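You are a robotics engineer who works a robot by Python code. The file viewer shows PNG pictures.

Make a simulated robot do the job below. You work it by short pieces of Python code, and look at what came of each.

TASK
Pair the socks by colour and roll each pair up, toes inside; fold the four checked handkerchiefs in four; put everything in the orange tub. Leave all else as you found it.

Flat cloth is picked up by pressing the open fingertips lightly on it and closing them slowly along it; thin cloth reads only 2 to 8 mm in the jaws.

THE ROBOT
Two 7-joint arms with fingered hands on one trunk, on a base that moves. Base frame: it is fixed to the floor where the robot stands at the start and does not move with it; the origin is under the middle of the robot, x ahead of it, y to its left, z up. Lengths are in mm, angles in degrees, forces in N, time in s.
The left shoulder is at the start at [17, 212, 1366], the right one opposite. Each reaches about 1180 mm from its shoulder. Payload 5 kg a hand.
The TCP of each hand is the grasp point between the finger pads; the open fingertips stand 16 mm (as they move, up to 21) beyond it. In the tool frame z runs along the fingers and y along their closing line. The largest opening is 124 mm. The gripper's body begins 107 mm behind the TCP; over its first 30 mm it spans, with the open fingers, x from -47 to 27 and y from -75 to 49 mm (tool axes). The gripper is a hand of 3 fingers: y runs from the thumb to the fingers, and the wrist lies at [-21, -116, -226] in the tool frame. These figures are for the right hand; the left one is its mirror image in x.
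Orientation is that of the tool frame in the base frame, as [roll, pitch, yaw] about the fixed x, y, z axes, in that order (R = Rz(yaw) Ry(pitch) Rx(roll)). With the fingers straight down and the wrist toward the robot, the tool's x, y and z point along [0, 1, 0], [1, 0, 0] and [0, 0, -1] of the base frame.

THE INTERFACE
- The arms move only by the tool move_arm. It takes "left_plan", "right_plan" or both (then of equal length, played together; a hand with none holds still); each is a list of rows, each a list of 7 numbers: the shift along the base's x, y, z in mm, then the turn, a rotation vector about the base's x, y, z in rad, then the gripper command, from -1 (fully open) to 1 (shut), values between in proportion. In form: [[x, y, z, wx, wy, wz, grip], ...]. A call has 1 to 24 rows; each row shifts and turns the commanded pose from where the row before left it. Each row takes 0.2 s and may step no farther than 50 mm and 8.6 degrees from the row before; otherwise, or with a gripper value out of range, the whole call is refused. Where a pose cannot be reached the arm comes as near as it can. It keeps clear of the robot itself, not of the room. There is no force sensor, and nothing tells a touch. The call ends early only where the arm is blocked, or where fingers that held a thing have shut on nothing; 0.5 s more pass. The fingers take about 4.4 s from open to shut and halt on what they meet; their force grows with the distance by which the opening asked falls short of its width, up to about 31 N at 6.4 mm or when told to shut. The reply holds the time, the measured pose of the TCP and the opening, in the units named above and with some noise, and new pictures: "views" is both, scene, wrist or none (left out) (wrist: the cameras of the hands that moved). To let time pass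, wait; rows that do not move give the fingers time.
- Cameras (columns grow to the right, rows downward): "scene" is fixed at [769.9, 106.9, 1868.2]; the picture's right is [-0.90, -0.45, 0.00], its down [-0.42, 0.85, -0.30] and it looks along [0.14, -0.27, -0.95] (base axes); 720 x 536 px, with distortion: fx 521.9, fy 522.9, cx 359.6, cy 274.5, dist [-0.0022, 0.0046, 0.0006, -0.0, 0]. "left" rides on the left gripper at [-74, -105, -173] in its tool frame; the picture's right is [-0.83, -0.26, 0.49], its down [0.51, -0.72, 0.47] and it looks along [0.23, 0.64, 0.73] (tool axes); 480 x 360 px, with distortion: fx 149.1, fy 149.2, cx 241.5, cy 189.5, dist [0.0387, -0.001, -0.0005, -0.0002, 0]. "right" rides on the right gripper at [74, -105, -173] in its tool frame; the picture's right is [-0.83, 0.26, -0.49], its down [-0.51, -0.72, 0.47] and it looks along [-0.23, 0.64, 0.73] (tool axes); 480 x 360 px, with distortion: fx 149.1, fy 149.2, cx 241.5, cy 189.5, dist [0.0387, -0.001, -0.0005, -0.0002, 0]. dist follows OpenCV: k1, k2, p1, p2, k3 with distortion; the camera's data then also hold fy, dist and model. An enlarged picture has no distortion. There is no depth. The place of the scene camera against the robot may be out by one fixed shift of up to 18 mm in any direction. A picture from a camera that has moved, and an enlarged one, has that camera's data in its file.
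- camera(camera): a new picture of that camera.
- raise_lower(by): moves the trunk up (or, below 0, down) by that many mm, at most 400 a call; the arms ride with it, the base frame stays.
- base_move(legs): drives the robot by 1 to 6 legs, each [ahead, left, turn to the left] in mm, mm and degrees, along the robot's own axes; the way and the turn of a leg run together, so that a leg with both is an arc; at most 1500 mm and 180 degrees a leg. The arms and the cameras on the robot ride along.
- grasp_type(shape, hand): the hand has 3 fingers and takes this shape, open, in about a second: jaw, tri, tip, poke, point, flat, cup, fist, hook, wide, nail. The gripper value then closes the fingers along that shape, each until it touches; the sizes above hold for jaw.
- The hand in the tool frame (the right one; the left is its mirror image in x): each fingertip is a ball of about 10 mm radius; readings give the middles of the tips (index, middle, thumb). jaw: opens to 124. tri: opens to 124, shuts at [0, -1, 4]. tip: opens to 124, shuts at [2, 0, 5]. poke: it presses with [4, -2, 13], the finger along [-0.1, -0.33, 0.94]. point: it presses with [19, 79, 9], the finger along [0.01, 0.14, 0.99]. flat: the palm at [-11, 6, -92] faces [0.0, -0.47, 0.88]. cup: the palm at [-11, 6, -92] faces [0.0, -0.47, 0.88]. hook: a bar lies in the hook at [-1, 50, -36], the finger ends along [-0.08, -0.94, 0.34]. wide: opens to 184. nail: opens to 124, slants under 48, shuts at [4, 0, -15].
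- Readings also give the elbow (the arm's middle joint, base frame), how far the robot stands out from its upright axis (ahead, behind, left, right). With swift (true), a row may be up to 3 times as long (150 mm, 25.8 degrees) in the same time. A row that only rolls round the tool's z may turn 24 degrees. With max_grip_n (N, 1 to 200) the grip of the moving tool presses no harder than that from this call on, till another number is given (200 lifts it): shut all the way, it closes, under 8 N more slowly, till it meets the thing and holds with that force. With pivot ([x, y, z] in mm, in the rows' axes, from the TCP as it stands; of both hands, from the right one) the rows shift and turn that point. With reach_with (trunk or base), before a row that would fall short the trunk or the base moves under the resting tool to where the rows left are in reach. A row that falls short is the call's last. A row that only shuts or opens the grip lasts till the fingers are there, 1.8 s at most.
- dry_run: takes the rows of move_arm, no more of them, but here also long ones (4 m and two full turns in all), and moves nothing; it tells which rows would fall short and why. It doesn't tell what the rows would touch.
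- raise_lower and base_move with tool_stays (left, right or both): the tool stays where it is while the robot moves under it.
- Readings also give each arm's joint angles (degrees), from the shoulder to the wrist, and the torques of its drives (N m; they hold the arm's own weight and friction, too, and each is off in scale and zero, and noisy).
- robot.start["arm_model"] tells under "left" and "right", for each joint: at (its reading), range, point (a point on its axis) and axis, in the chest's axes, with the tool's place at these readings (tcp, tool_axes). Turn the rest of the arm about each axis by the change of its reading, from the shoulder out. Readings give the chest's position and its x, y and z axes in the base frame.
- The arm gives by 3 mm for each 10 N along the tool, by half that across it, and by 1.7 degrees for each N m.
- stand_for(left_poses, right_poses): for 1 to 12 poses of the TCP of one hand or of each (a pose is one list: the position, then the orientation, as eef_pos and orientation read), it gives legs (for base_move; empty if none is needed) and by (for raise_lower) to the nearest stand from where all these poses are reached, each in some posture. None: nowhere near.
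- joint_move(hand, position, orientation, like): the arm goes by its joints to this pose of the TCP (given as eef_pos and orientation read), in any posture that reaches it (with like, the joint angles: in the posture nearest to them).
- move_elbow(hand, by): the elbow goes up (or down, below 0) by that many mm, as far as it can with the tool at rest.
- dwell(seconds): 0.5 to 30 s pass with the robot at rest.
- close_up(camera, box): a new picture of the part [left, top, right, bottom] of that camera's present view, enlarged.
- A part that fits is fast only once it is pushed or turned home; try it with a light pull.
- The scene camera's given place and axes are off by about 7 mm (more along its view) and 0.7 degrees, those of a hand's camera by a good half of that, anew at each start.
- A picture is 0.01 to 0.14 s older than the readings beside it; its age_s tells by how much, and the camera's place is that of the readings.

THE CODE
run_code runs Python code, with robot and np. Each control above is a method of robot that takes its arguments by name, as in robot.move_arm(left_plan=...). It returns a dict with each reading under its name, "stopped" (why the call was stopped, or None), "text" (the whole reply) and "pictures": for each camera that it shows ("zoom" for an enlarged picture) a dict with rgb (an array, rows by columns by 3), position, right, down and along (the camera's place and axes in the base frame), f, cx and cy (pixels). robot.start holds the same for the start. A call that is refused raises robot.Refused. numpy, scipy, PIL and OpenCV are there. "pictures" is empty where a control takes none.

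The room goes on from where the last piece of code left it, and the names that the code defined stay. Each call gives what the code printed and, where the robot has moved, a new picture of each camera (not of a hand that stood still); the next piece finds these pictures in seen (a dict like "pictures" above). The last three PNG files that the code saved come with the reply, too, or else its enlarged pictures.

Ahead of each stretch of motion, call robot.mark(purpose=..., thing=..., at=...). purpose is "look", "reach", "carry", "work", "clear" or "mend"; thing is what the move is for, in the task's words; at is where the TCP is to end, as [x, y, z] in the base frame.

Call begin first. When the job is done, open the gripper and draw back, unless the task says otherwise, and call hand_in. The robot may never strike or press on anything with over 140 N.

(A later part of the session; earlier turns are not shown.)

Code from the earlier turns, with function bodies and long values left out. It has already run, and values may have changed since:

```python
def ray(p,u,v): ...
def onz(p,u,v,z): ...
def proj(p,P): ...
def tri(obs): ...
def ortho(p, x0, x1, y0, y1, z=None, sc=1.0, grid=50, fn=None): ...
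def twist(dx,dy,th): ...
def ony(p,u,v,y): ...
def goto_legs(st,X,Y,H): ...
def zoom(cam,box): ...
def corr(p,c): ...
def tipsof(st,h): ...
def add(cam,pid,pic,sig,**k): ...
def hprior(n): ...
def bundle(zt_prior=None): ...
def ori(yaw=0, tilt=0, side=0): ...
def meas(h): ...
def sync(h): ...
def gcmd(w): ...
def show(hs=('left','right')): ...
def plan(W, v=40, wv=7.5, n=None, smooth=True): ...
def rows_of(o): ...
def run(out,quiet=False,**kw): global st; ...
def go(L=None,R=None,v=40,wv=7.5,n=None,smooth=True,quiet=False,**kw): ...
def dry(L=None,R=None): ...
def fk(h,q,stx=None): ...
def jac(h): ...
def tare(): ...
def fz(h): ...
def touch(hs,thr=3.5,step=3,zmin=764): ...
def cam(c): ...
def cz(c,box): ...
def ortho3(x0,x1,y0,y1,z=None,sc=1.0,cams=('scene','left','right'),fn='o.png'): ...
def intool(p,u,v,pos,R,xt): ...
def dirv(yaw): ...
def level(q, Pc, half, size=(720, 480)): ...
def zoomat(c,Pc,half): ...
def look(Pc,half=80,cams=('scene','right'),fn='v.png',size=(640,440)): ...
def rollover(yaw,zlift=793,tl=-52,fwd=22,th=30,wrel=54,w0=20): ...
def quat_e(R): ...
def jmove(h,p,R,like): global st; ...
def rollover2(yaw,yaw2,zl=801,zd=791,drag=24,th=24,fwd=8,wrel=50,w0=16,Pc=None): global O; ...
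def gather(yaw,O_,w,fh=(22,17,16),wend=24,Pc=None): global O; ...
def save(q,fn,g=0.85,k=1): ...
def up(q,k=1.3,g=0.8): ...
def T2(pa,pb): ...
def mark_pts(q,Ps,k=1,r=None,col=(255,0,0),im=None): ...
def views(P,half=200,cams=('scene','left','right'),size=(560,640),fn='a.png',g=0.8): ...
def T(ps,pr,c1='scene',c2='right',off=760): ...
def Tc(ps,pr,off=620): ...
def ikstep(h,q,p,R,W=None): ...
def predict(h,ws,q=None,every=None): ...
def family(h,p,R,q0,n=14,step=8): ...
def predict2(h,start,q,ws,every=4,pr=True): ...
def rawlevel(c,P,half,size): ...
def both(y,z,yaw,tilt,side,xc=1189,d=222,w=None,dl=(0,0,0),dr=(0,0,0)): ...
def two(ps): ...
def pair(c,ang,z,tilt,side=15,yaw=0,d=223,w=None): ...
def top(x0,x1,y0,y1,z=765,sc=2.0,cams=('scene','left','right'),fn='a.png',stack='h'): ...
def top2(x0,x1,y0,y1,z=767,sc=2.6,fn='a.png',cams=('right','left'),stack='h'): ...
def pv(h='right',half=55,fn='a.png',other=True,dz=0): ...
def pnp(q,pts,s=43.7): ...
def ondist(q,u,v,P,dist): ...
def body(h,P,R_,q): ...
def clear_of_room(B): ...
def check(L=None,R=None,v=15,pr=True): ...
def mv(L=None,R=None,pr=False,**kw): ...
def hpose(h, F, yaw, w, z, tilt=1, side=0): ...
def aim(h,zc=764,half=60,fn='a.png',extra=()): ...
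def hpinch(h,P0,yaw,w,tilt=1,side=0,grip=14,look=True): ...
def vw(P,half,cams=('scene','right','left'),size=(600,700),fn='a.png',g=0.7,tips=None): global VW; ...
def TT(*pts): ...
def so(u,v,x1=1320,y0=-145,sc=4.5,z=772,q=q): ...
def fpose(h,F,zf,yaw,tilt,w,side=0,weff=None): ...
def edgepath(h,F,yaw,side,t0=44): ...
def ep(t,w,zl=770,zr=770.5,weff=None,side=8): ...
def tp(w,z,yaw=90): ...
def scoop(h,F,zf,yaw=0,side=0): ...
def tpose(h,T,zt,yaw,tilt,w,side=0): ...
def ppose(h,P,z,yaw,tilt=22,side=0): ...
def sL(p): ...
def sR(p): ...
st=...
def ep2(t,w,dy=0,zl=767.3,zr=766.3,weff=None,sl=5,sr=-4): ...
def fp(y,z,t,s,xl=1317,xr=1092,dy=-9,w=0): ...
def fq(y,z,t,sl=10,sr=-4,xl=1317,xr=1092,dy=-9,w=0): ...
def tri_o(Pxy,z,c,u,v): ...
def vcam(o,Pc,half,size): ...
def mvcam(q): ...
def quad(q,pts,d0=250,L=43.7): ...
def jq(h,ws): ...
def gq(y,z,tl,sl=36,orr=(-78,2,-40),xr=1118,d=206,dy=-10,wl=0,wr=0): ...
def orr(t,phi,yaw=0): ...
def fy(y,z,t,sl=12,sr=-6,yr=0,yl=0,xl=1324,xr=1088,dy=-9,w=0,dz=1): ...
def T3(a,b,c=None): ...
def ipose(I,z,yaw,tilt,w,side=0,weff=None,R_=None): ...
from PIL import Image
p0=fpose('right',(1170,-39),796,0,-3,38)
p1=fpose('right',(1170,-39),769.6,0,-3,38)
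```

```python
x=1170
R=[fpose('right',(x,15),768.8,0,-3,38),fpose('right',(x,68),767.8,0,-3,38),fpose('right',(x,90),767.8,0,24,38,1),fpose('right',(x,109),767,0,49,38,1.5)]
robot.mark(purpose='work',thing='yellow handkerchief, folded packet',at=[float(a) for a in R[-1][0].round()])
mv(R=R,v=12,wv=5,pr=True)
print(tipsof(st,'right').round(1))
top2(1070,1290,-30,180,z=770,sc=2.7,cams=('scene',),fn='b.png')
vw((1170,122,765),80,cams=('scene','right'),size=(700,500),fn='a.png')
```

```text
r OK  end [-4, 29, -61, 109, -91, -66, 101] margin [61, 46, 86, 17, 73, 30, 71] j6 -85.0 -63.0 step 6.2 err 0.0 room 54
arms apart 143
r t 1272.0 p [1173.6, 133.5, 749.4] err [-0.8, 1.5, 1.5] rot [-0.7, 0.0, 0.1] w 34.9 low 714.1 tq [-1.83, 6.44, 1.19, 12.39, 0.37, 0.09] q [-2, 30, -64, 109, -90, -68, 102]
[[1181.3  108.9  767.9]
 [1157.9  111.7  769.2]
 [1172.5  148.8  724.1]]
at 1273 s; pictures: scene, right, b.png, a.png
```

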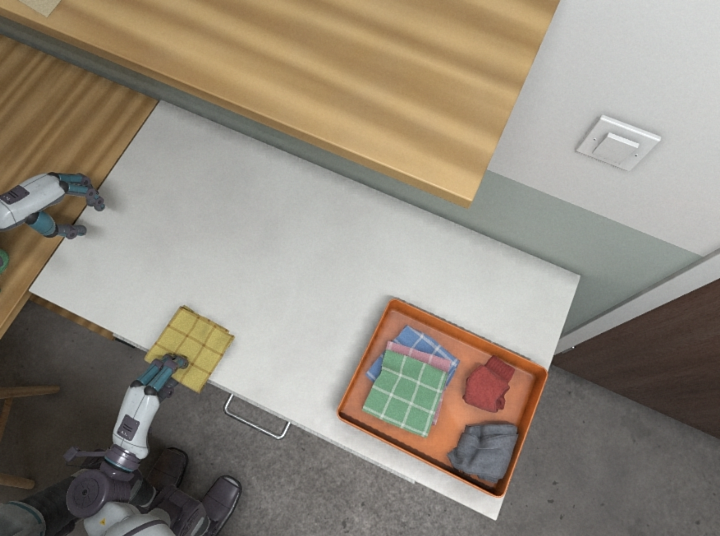

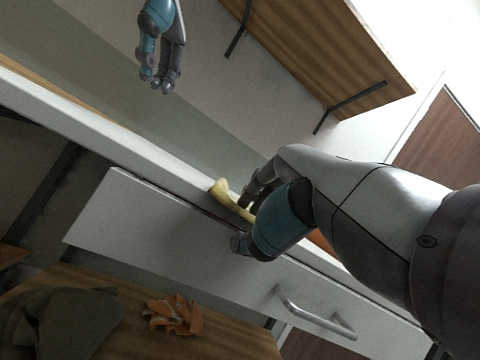

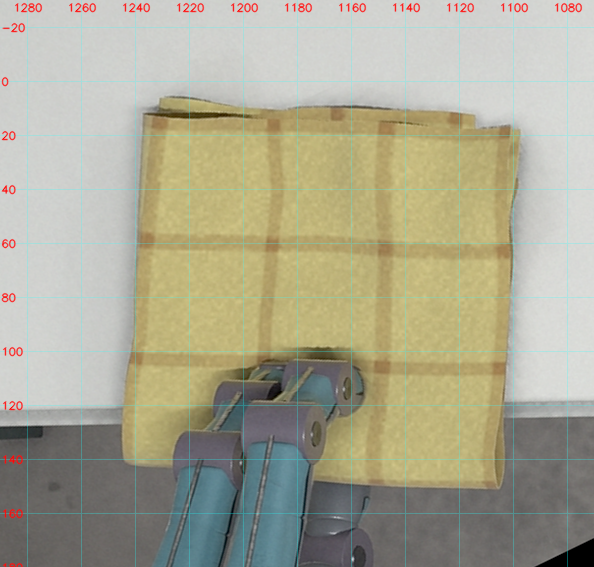

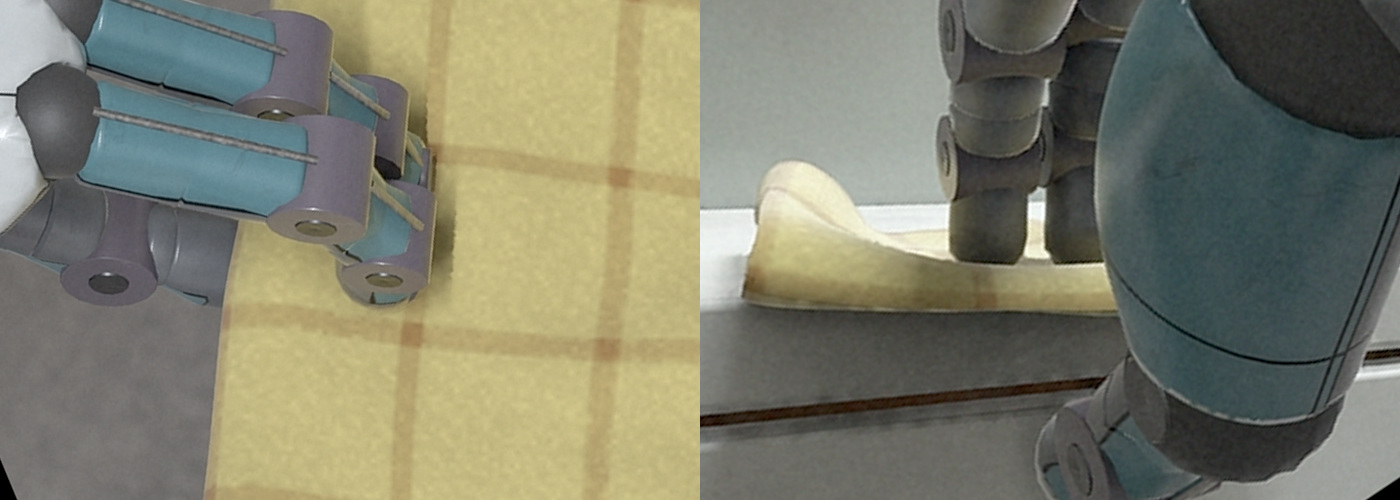

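```python
go(R=scoop('right',(1170,110),766.8),n=[4,3,3,3],max_grip_n=18)
print(st['right_fingertips'])
vw((1170,122,768),80,cams=('scene','right'),size=(700,500),fn='a.png')
top2(470,860,-210,100,z=785,sc=2.6,cams=('scene',),fn='b.png')
```

```text
r t 1276.2 p [1173.4, 126.0, 761.5] err [-0.9, 1.7, -0.9] rot [-0.5, 0.1, 0.4] w 5.0 low 747.4 tq [1.36, 7.22, 2.85, 14.96, -1.41, -0.51] q [0, 32, -66, 109, -93, -69, 105]
[[9.4, 21.1, 4.1], [-15.4, 15.6, 4.3], [-0.2, -3.3, 2.5]]
at 1276 s; pictures: scene, right, a.png, b.png
```

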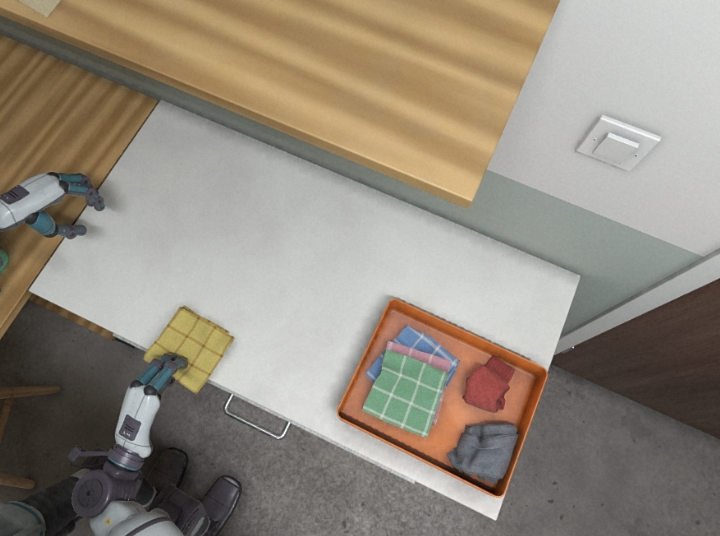

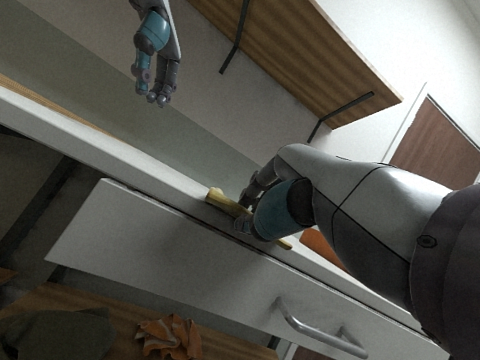

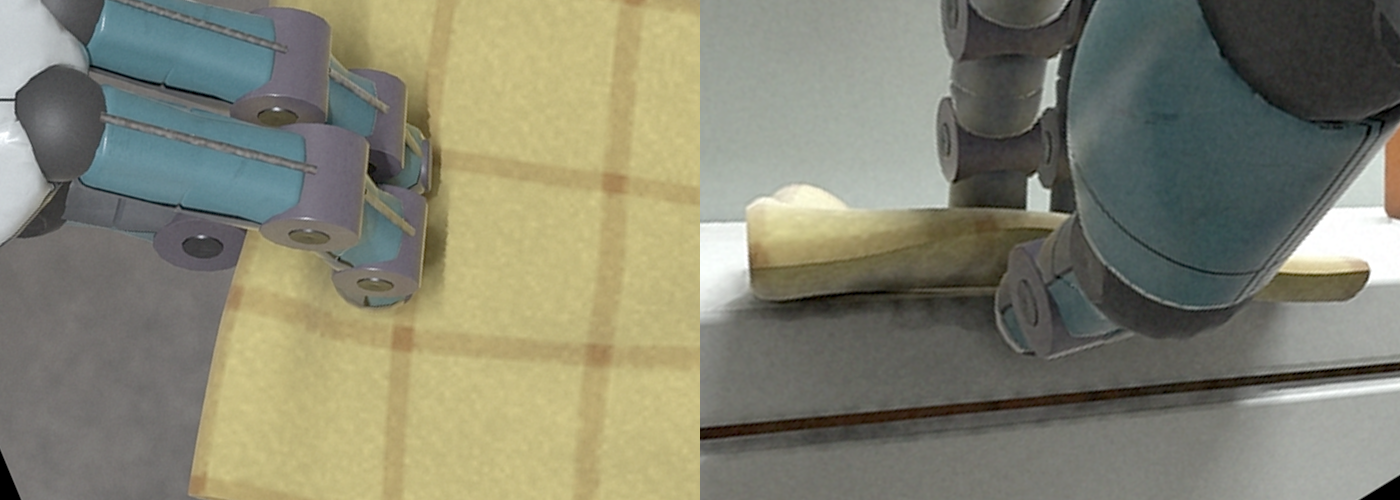

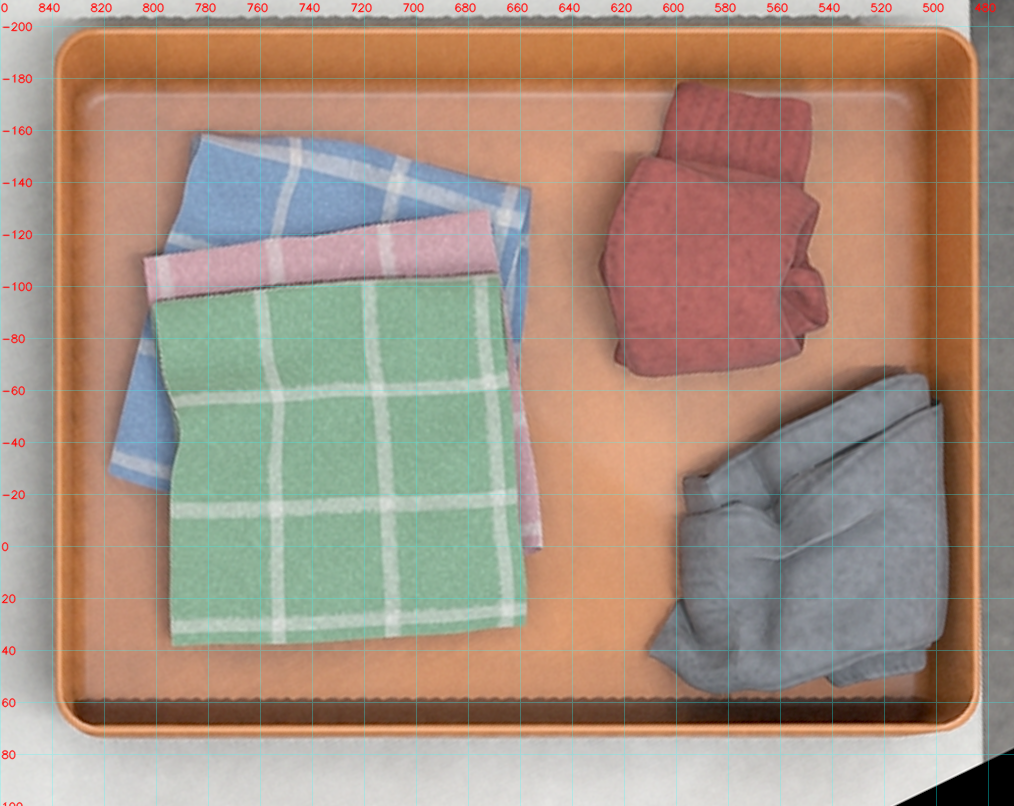

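```python
R=[((1173,114,805),ori(0,49,0),0),((1145,45,900),ori(0,25,0),0),((1040,0,950),ori(0,-8,0),0),((880,30,966),ori(0,-20,0),0),((733,72,965),ori(0,-28,0),0)]
robot.mark(purpose='carry',thing='yellow handkerchief',at=[728,-72,816])
mv(R=R,v=[15,22,28,30,26],wv=5,pr=True)
vw((730,40,880),130,size=(600,600),fn='a.png')
```

```text
r OK  end [-2, 61, 11, 123, 61, -94, 24] margin [64, 54, 82, 5, 71, 14, 67] j6 -101.0 -66.0 step 6.8 err 0.0 room 116
arms apart 180
r t 1282.8 p [732.1, 73.6, 964.4] err [-0.9, 1.6, -0.6] rot [-0.5, -0.4, -0.0] w 4.3 low 942.4 tq [12.02, 30.58, 16.54, 7.05, 0.13, 0.38] q [-4, 63, 11, 123, 62, -91, 25]
at 1284 s; pictures: scene, right, a.png
```

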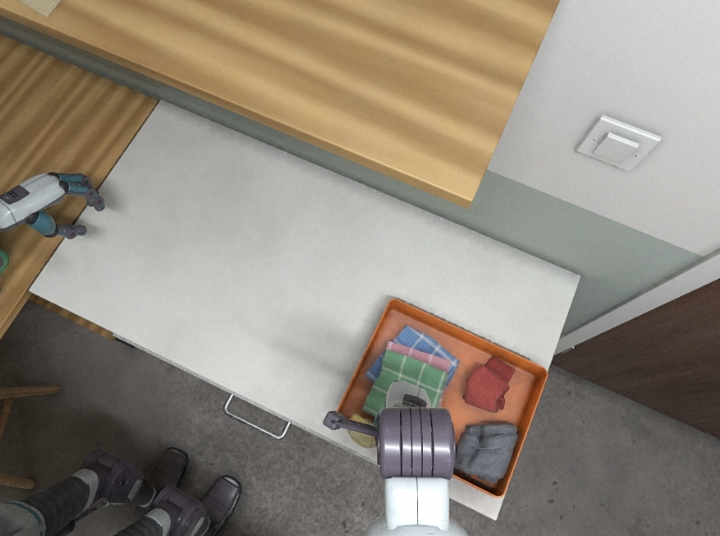

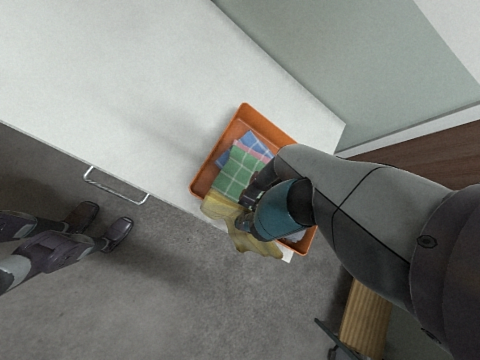

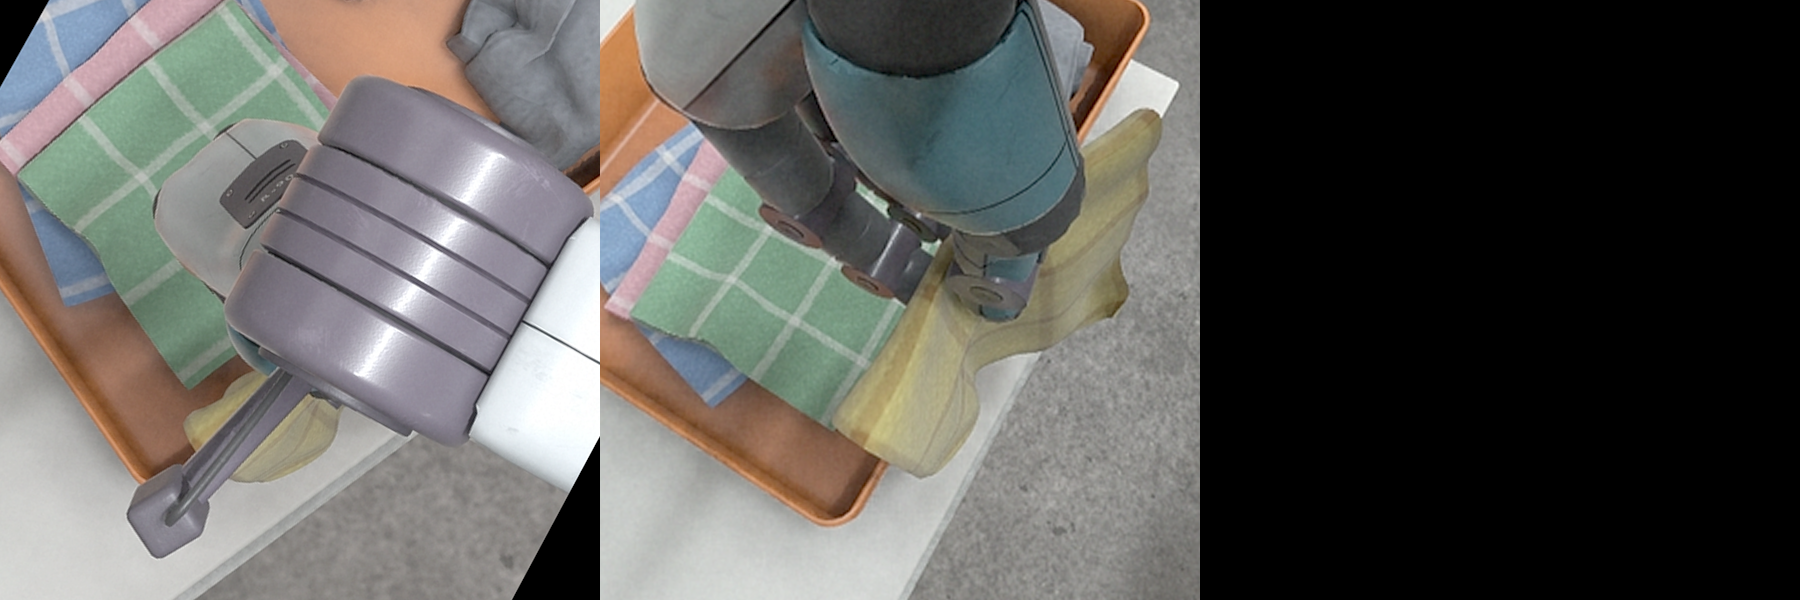

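```python
R=[((731,72,917),ori(0,-28,0),0),((730,28,874),ori(0,-26,0),0),((729,-15,841),ori(0,-24,0),0),((728,-56,821),ori(0,-22,0),0),((728,-72,816),ori(0,-20,0),0)]
mv(R=R,v=14,wv=5,pr=True)
vw((730,-20,800),110,cams=('scene','right'),size=(800,700),fn='a.png')
```

```text
r OK  end [17, 50, -11, 100, 46, -78, 15] margin [62, 73, 136, 21, 102, 23, 147] j6 -92.0 -78.0 step 2.2 err 0.0 room 39
arms apart 568
r t 1287.8 p [726.7, -71.5, 815.4] err [-1.3, 0.5, -0.6] rot [-0.3, -0.2, 0.1] w 4.3 low 795.4 tq [20.51, 27.81, 15.39, 10.52, 0.27, 0.86] q [16, 50, -11, 100, 46, -77, 15]
at 1288 s; pictures: scene, right, a.png
```

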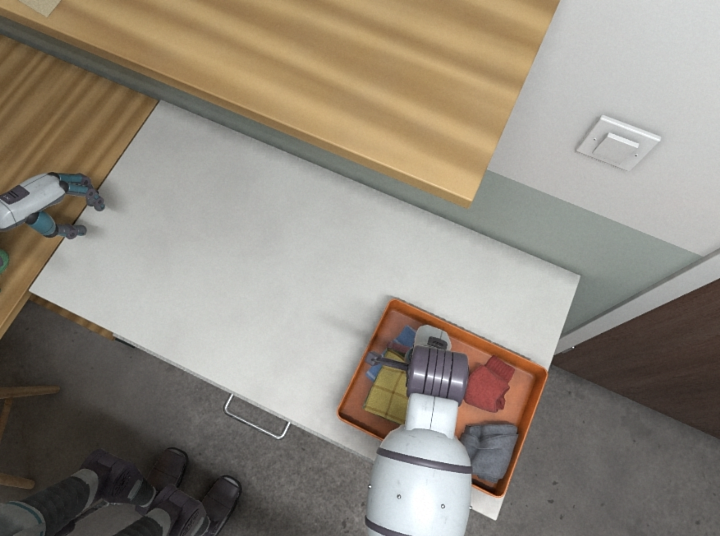

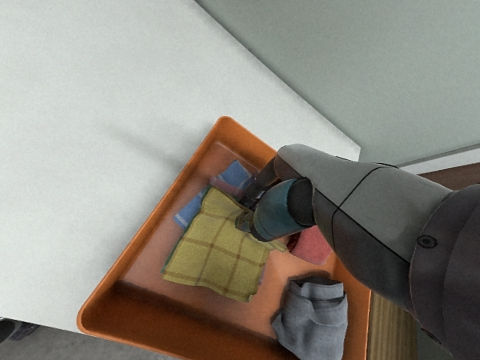

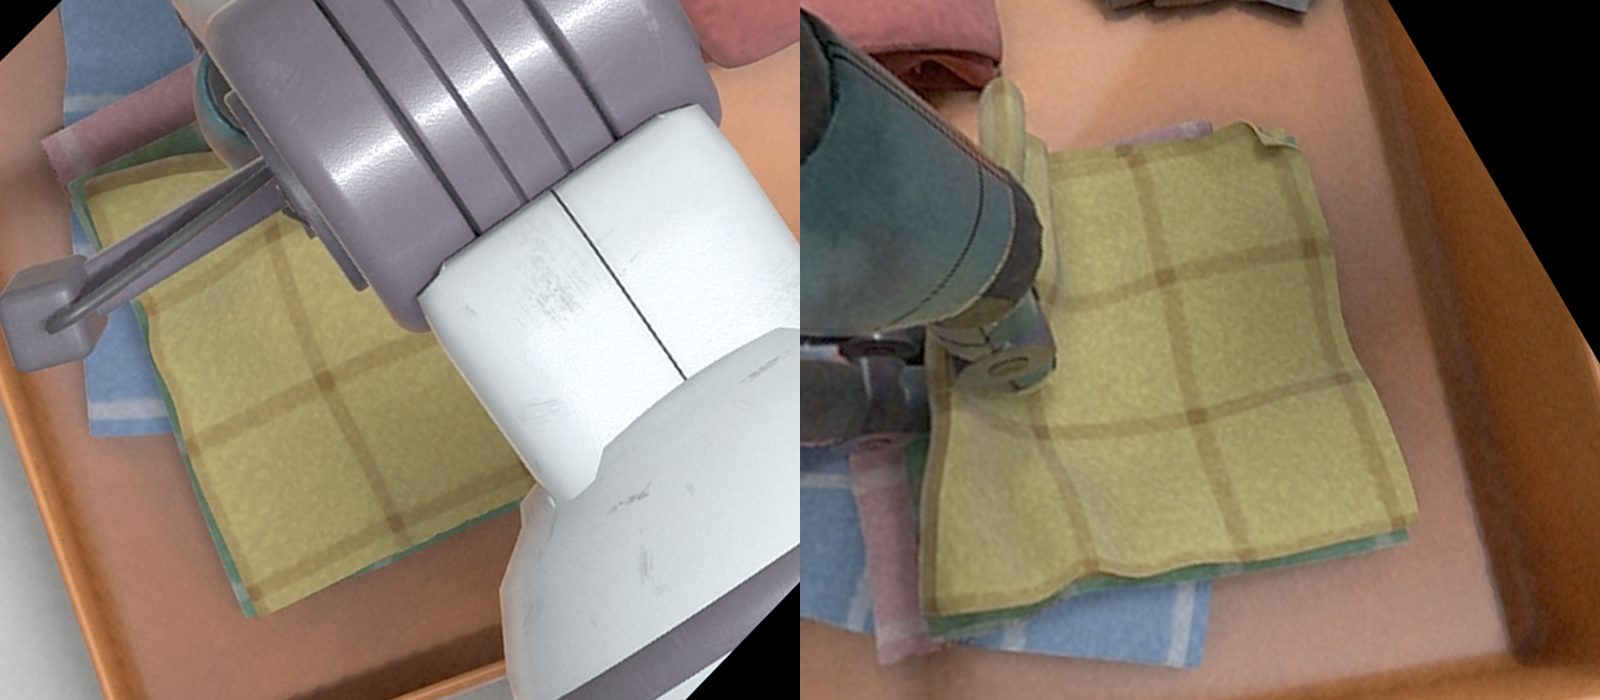

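```python
robot.mark(purpose='clear',thing='yellow handkerchief',at=[730,-97,862])
mv(R=[((728,-77,816),ori(0,-9,0),16),((728,-90,822),ori(0,4,0),36),((730,-97,862),ori(0,4,0),40)],n=[3,4,3],v=18,pr=True)
vw((730,-30,800),110,cams=('scene','right'),size=(800,700),fn='a.png')
```

```text
r OK  end [3, 50, 0, 110, 38, -57, 18] margin [68, 71, 136, 34, 118, 37, 154] j6 -78.0 -53.0 step 3.8 err 0.0001 room 48
arms apart 571
r t 1290.4 p [728.9, -94.8, 861.3] err [-1.1, 2.2, -0.7] rot [-0.1, -0.2, -0.1] w 39.6 low 845.9 tq [14.87, 28.39, 15.21, 10.77, 0.09, 1.48] q [2, 49, 1, 110, 38, -56, 18]
at 1290 s; pictures: scene, right, a.png
```

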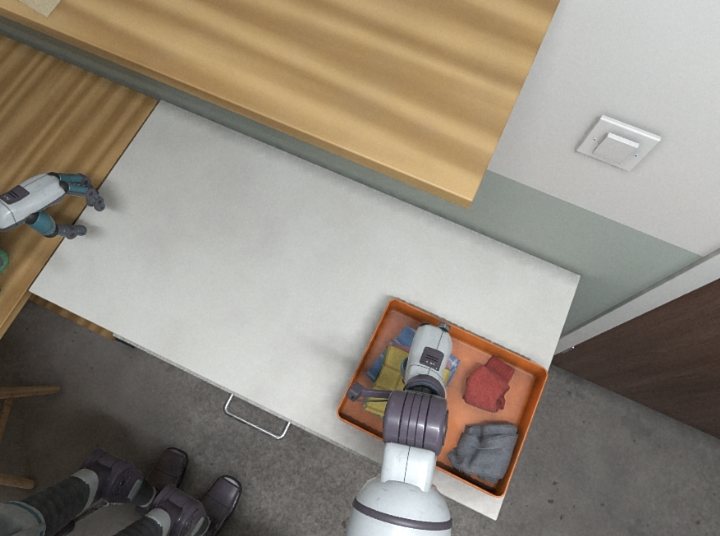

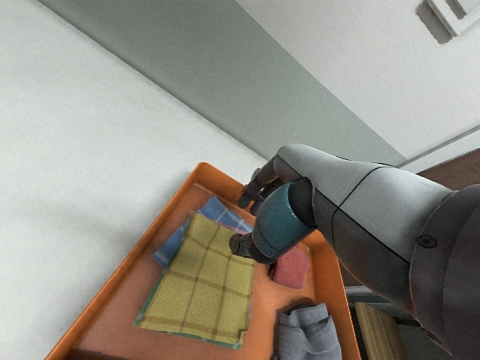

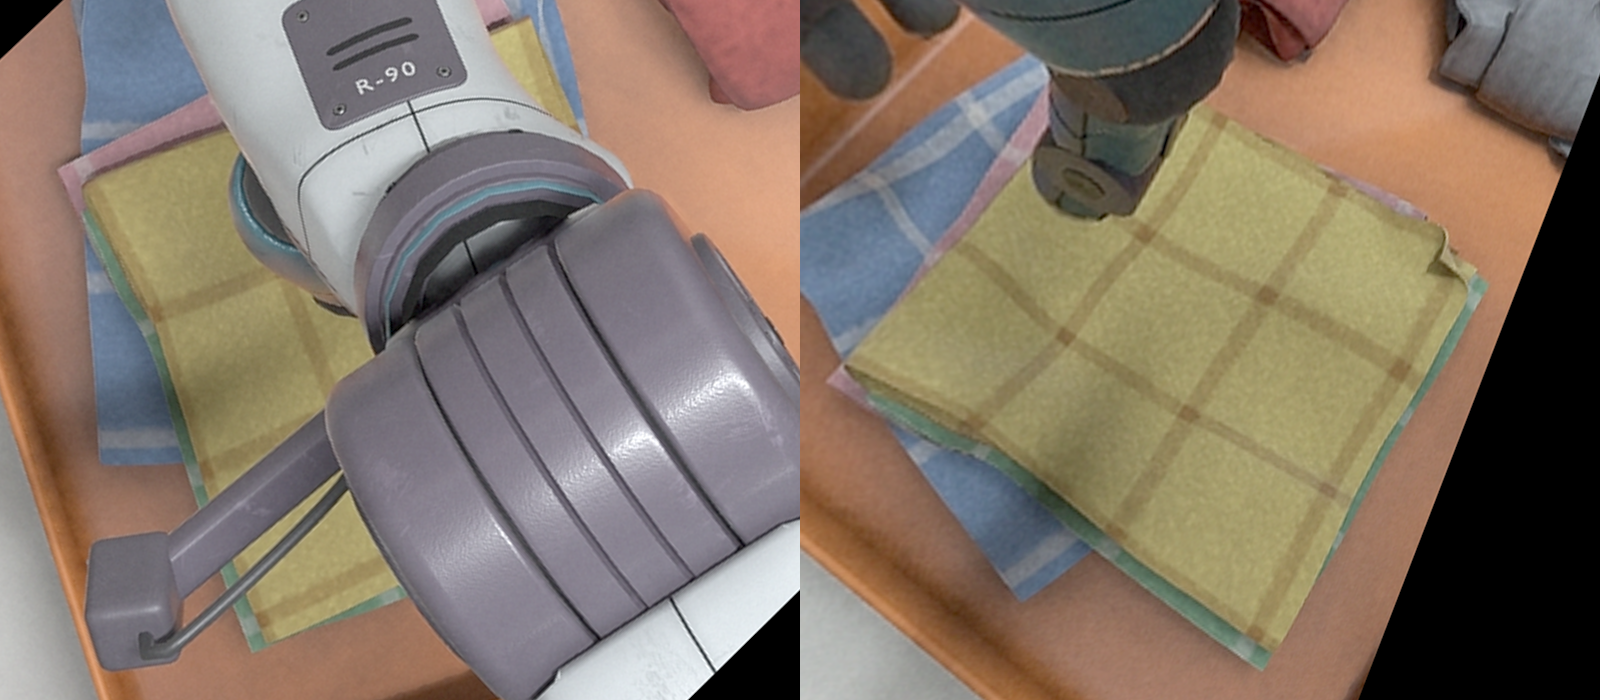

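```python
robot.mark(purpose='clear',thing='orange tub',at=[1030,-10,950])
mv(R=[((770,-85,920),ori(0,6,0),60),((900,-45,950),ori(0,8,0),90),((1030,-10,950),ori(0,10,0),110)],v=35,pr=True)
top2(470,860,-210,100,z=790,sc=2.6,cams=('scene',),fn='b.png')
vw((665,-55,790),200,cams=('scene','right'),size=(850,650),fn='a.png')
Image.fromarray(robot.start['pictures']['scene']['rgb']).save('st.png')
```

```text
r OK  end [9, 31, -22, 139, 3, -84, 37] margin [69, 54, 125, 5, 126, 31, 135] j6 -84.0 -57.0 step 2.2 err 0.0001 room 140
arms apart 272
r t 1293.1 p [1028.5, -8.2, 949.2] err [-1.5, 1.8, -0.8] rot [-0.3, -0.1, 0.2] w 100.6 low 924.8 tq [13.13, 12.01, 8.24, 13.43, -0.51, 1.2] q [8, 31, -21, 140, 3, -84, 36]
at 1293 s; pictures: scene, right, b.png, a.png, st.png
```

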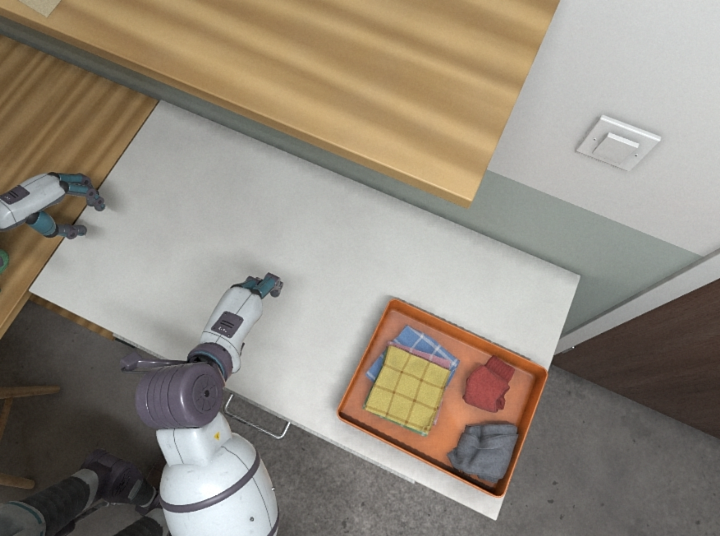

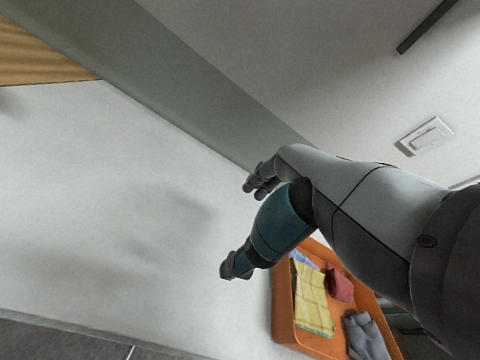

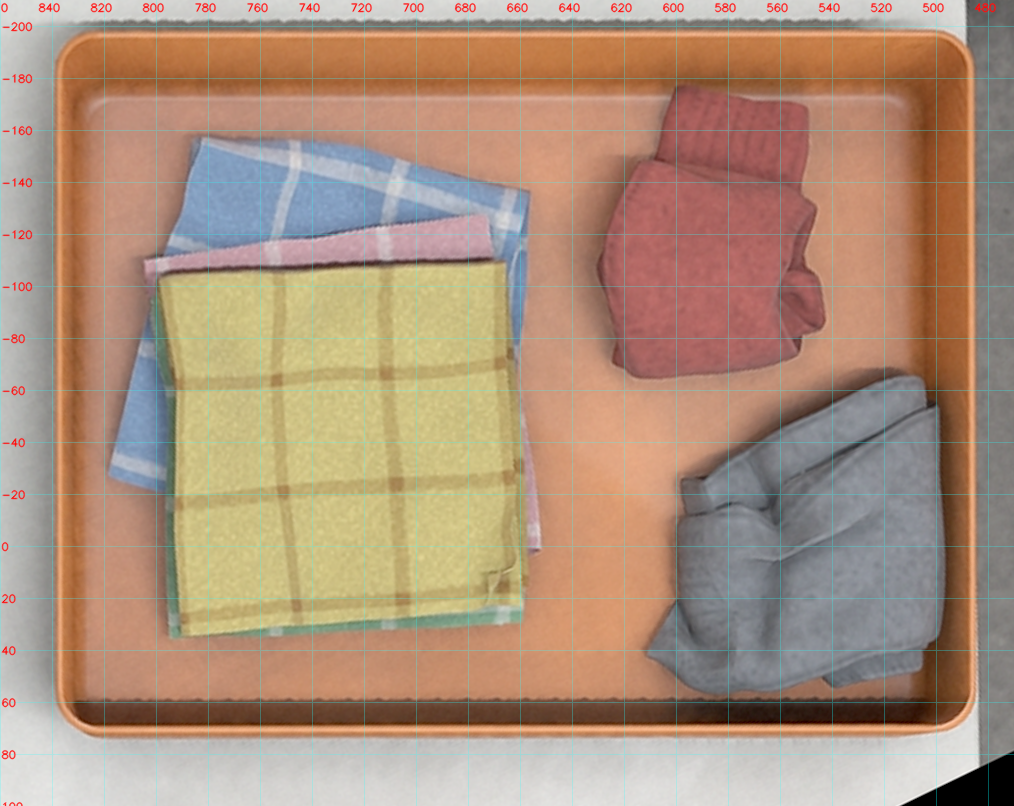

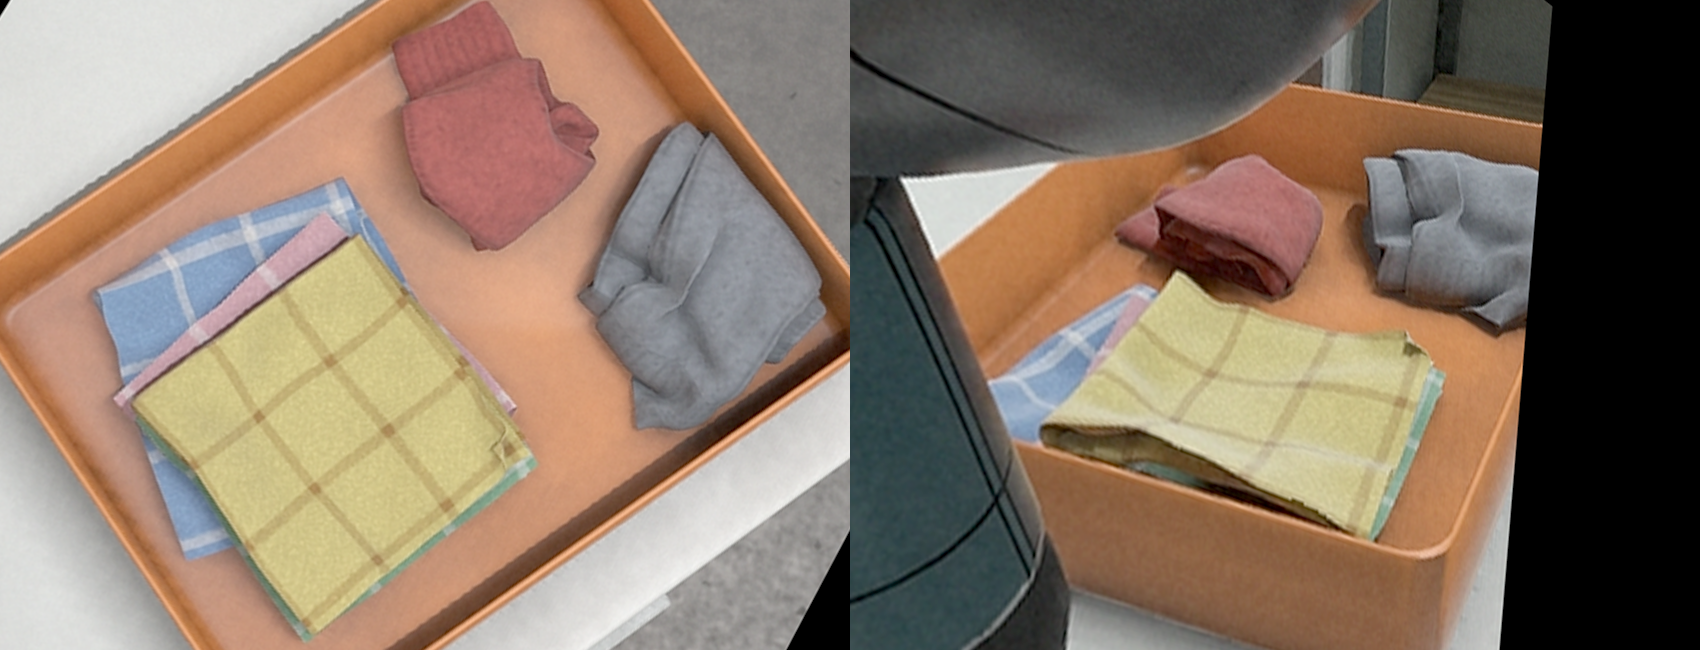

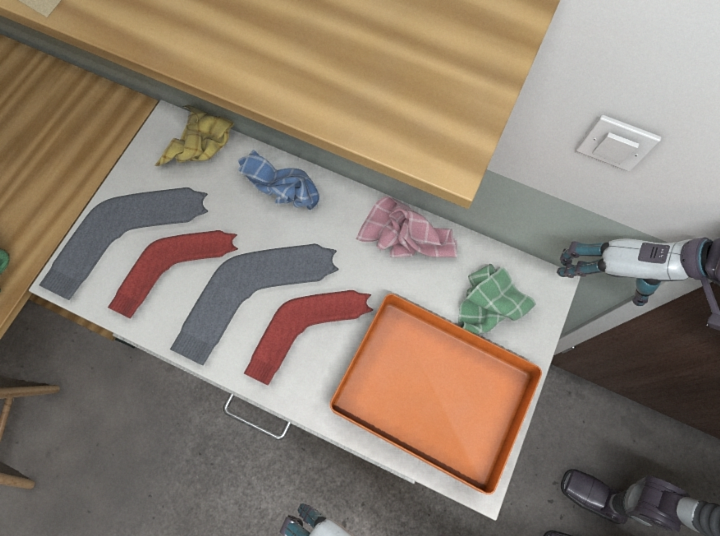

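Request:
hand_in()

```text
Handed in.
```

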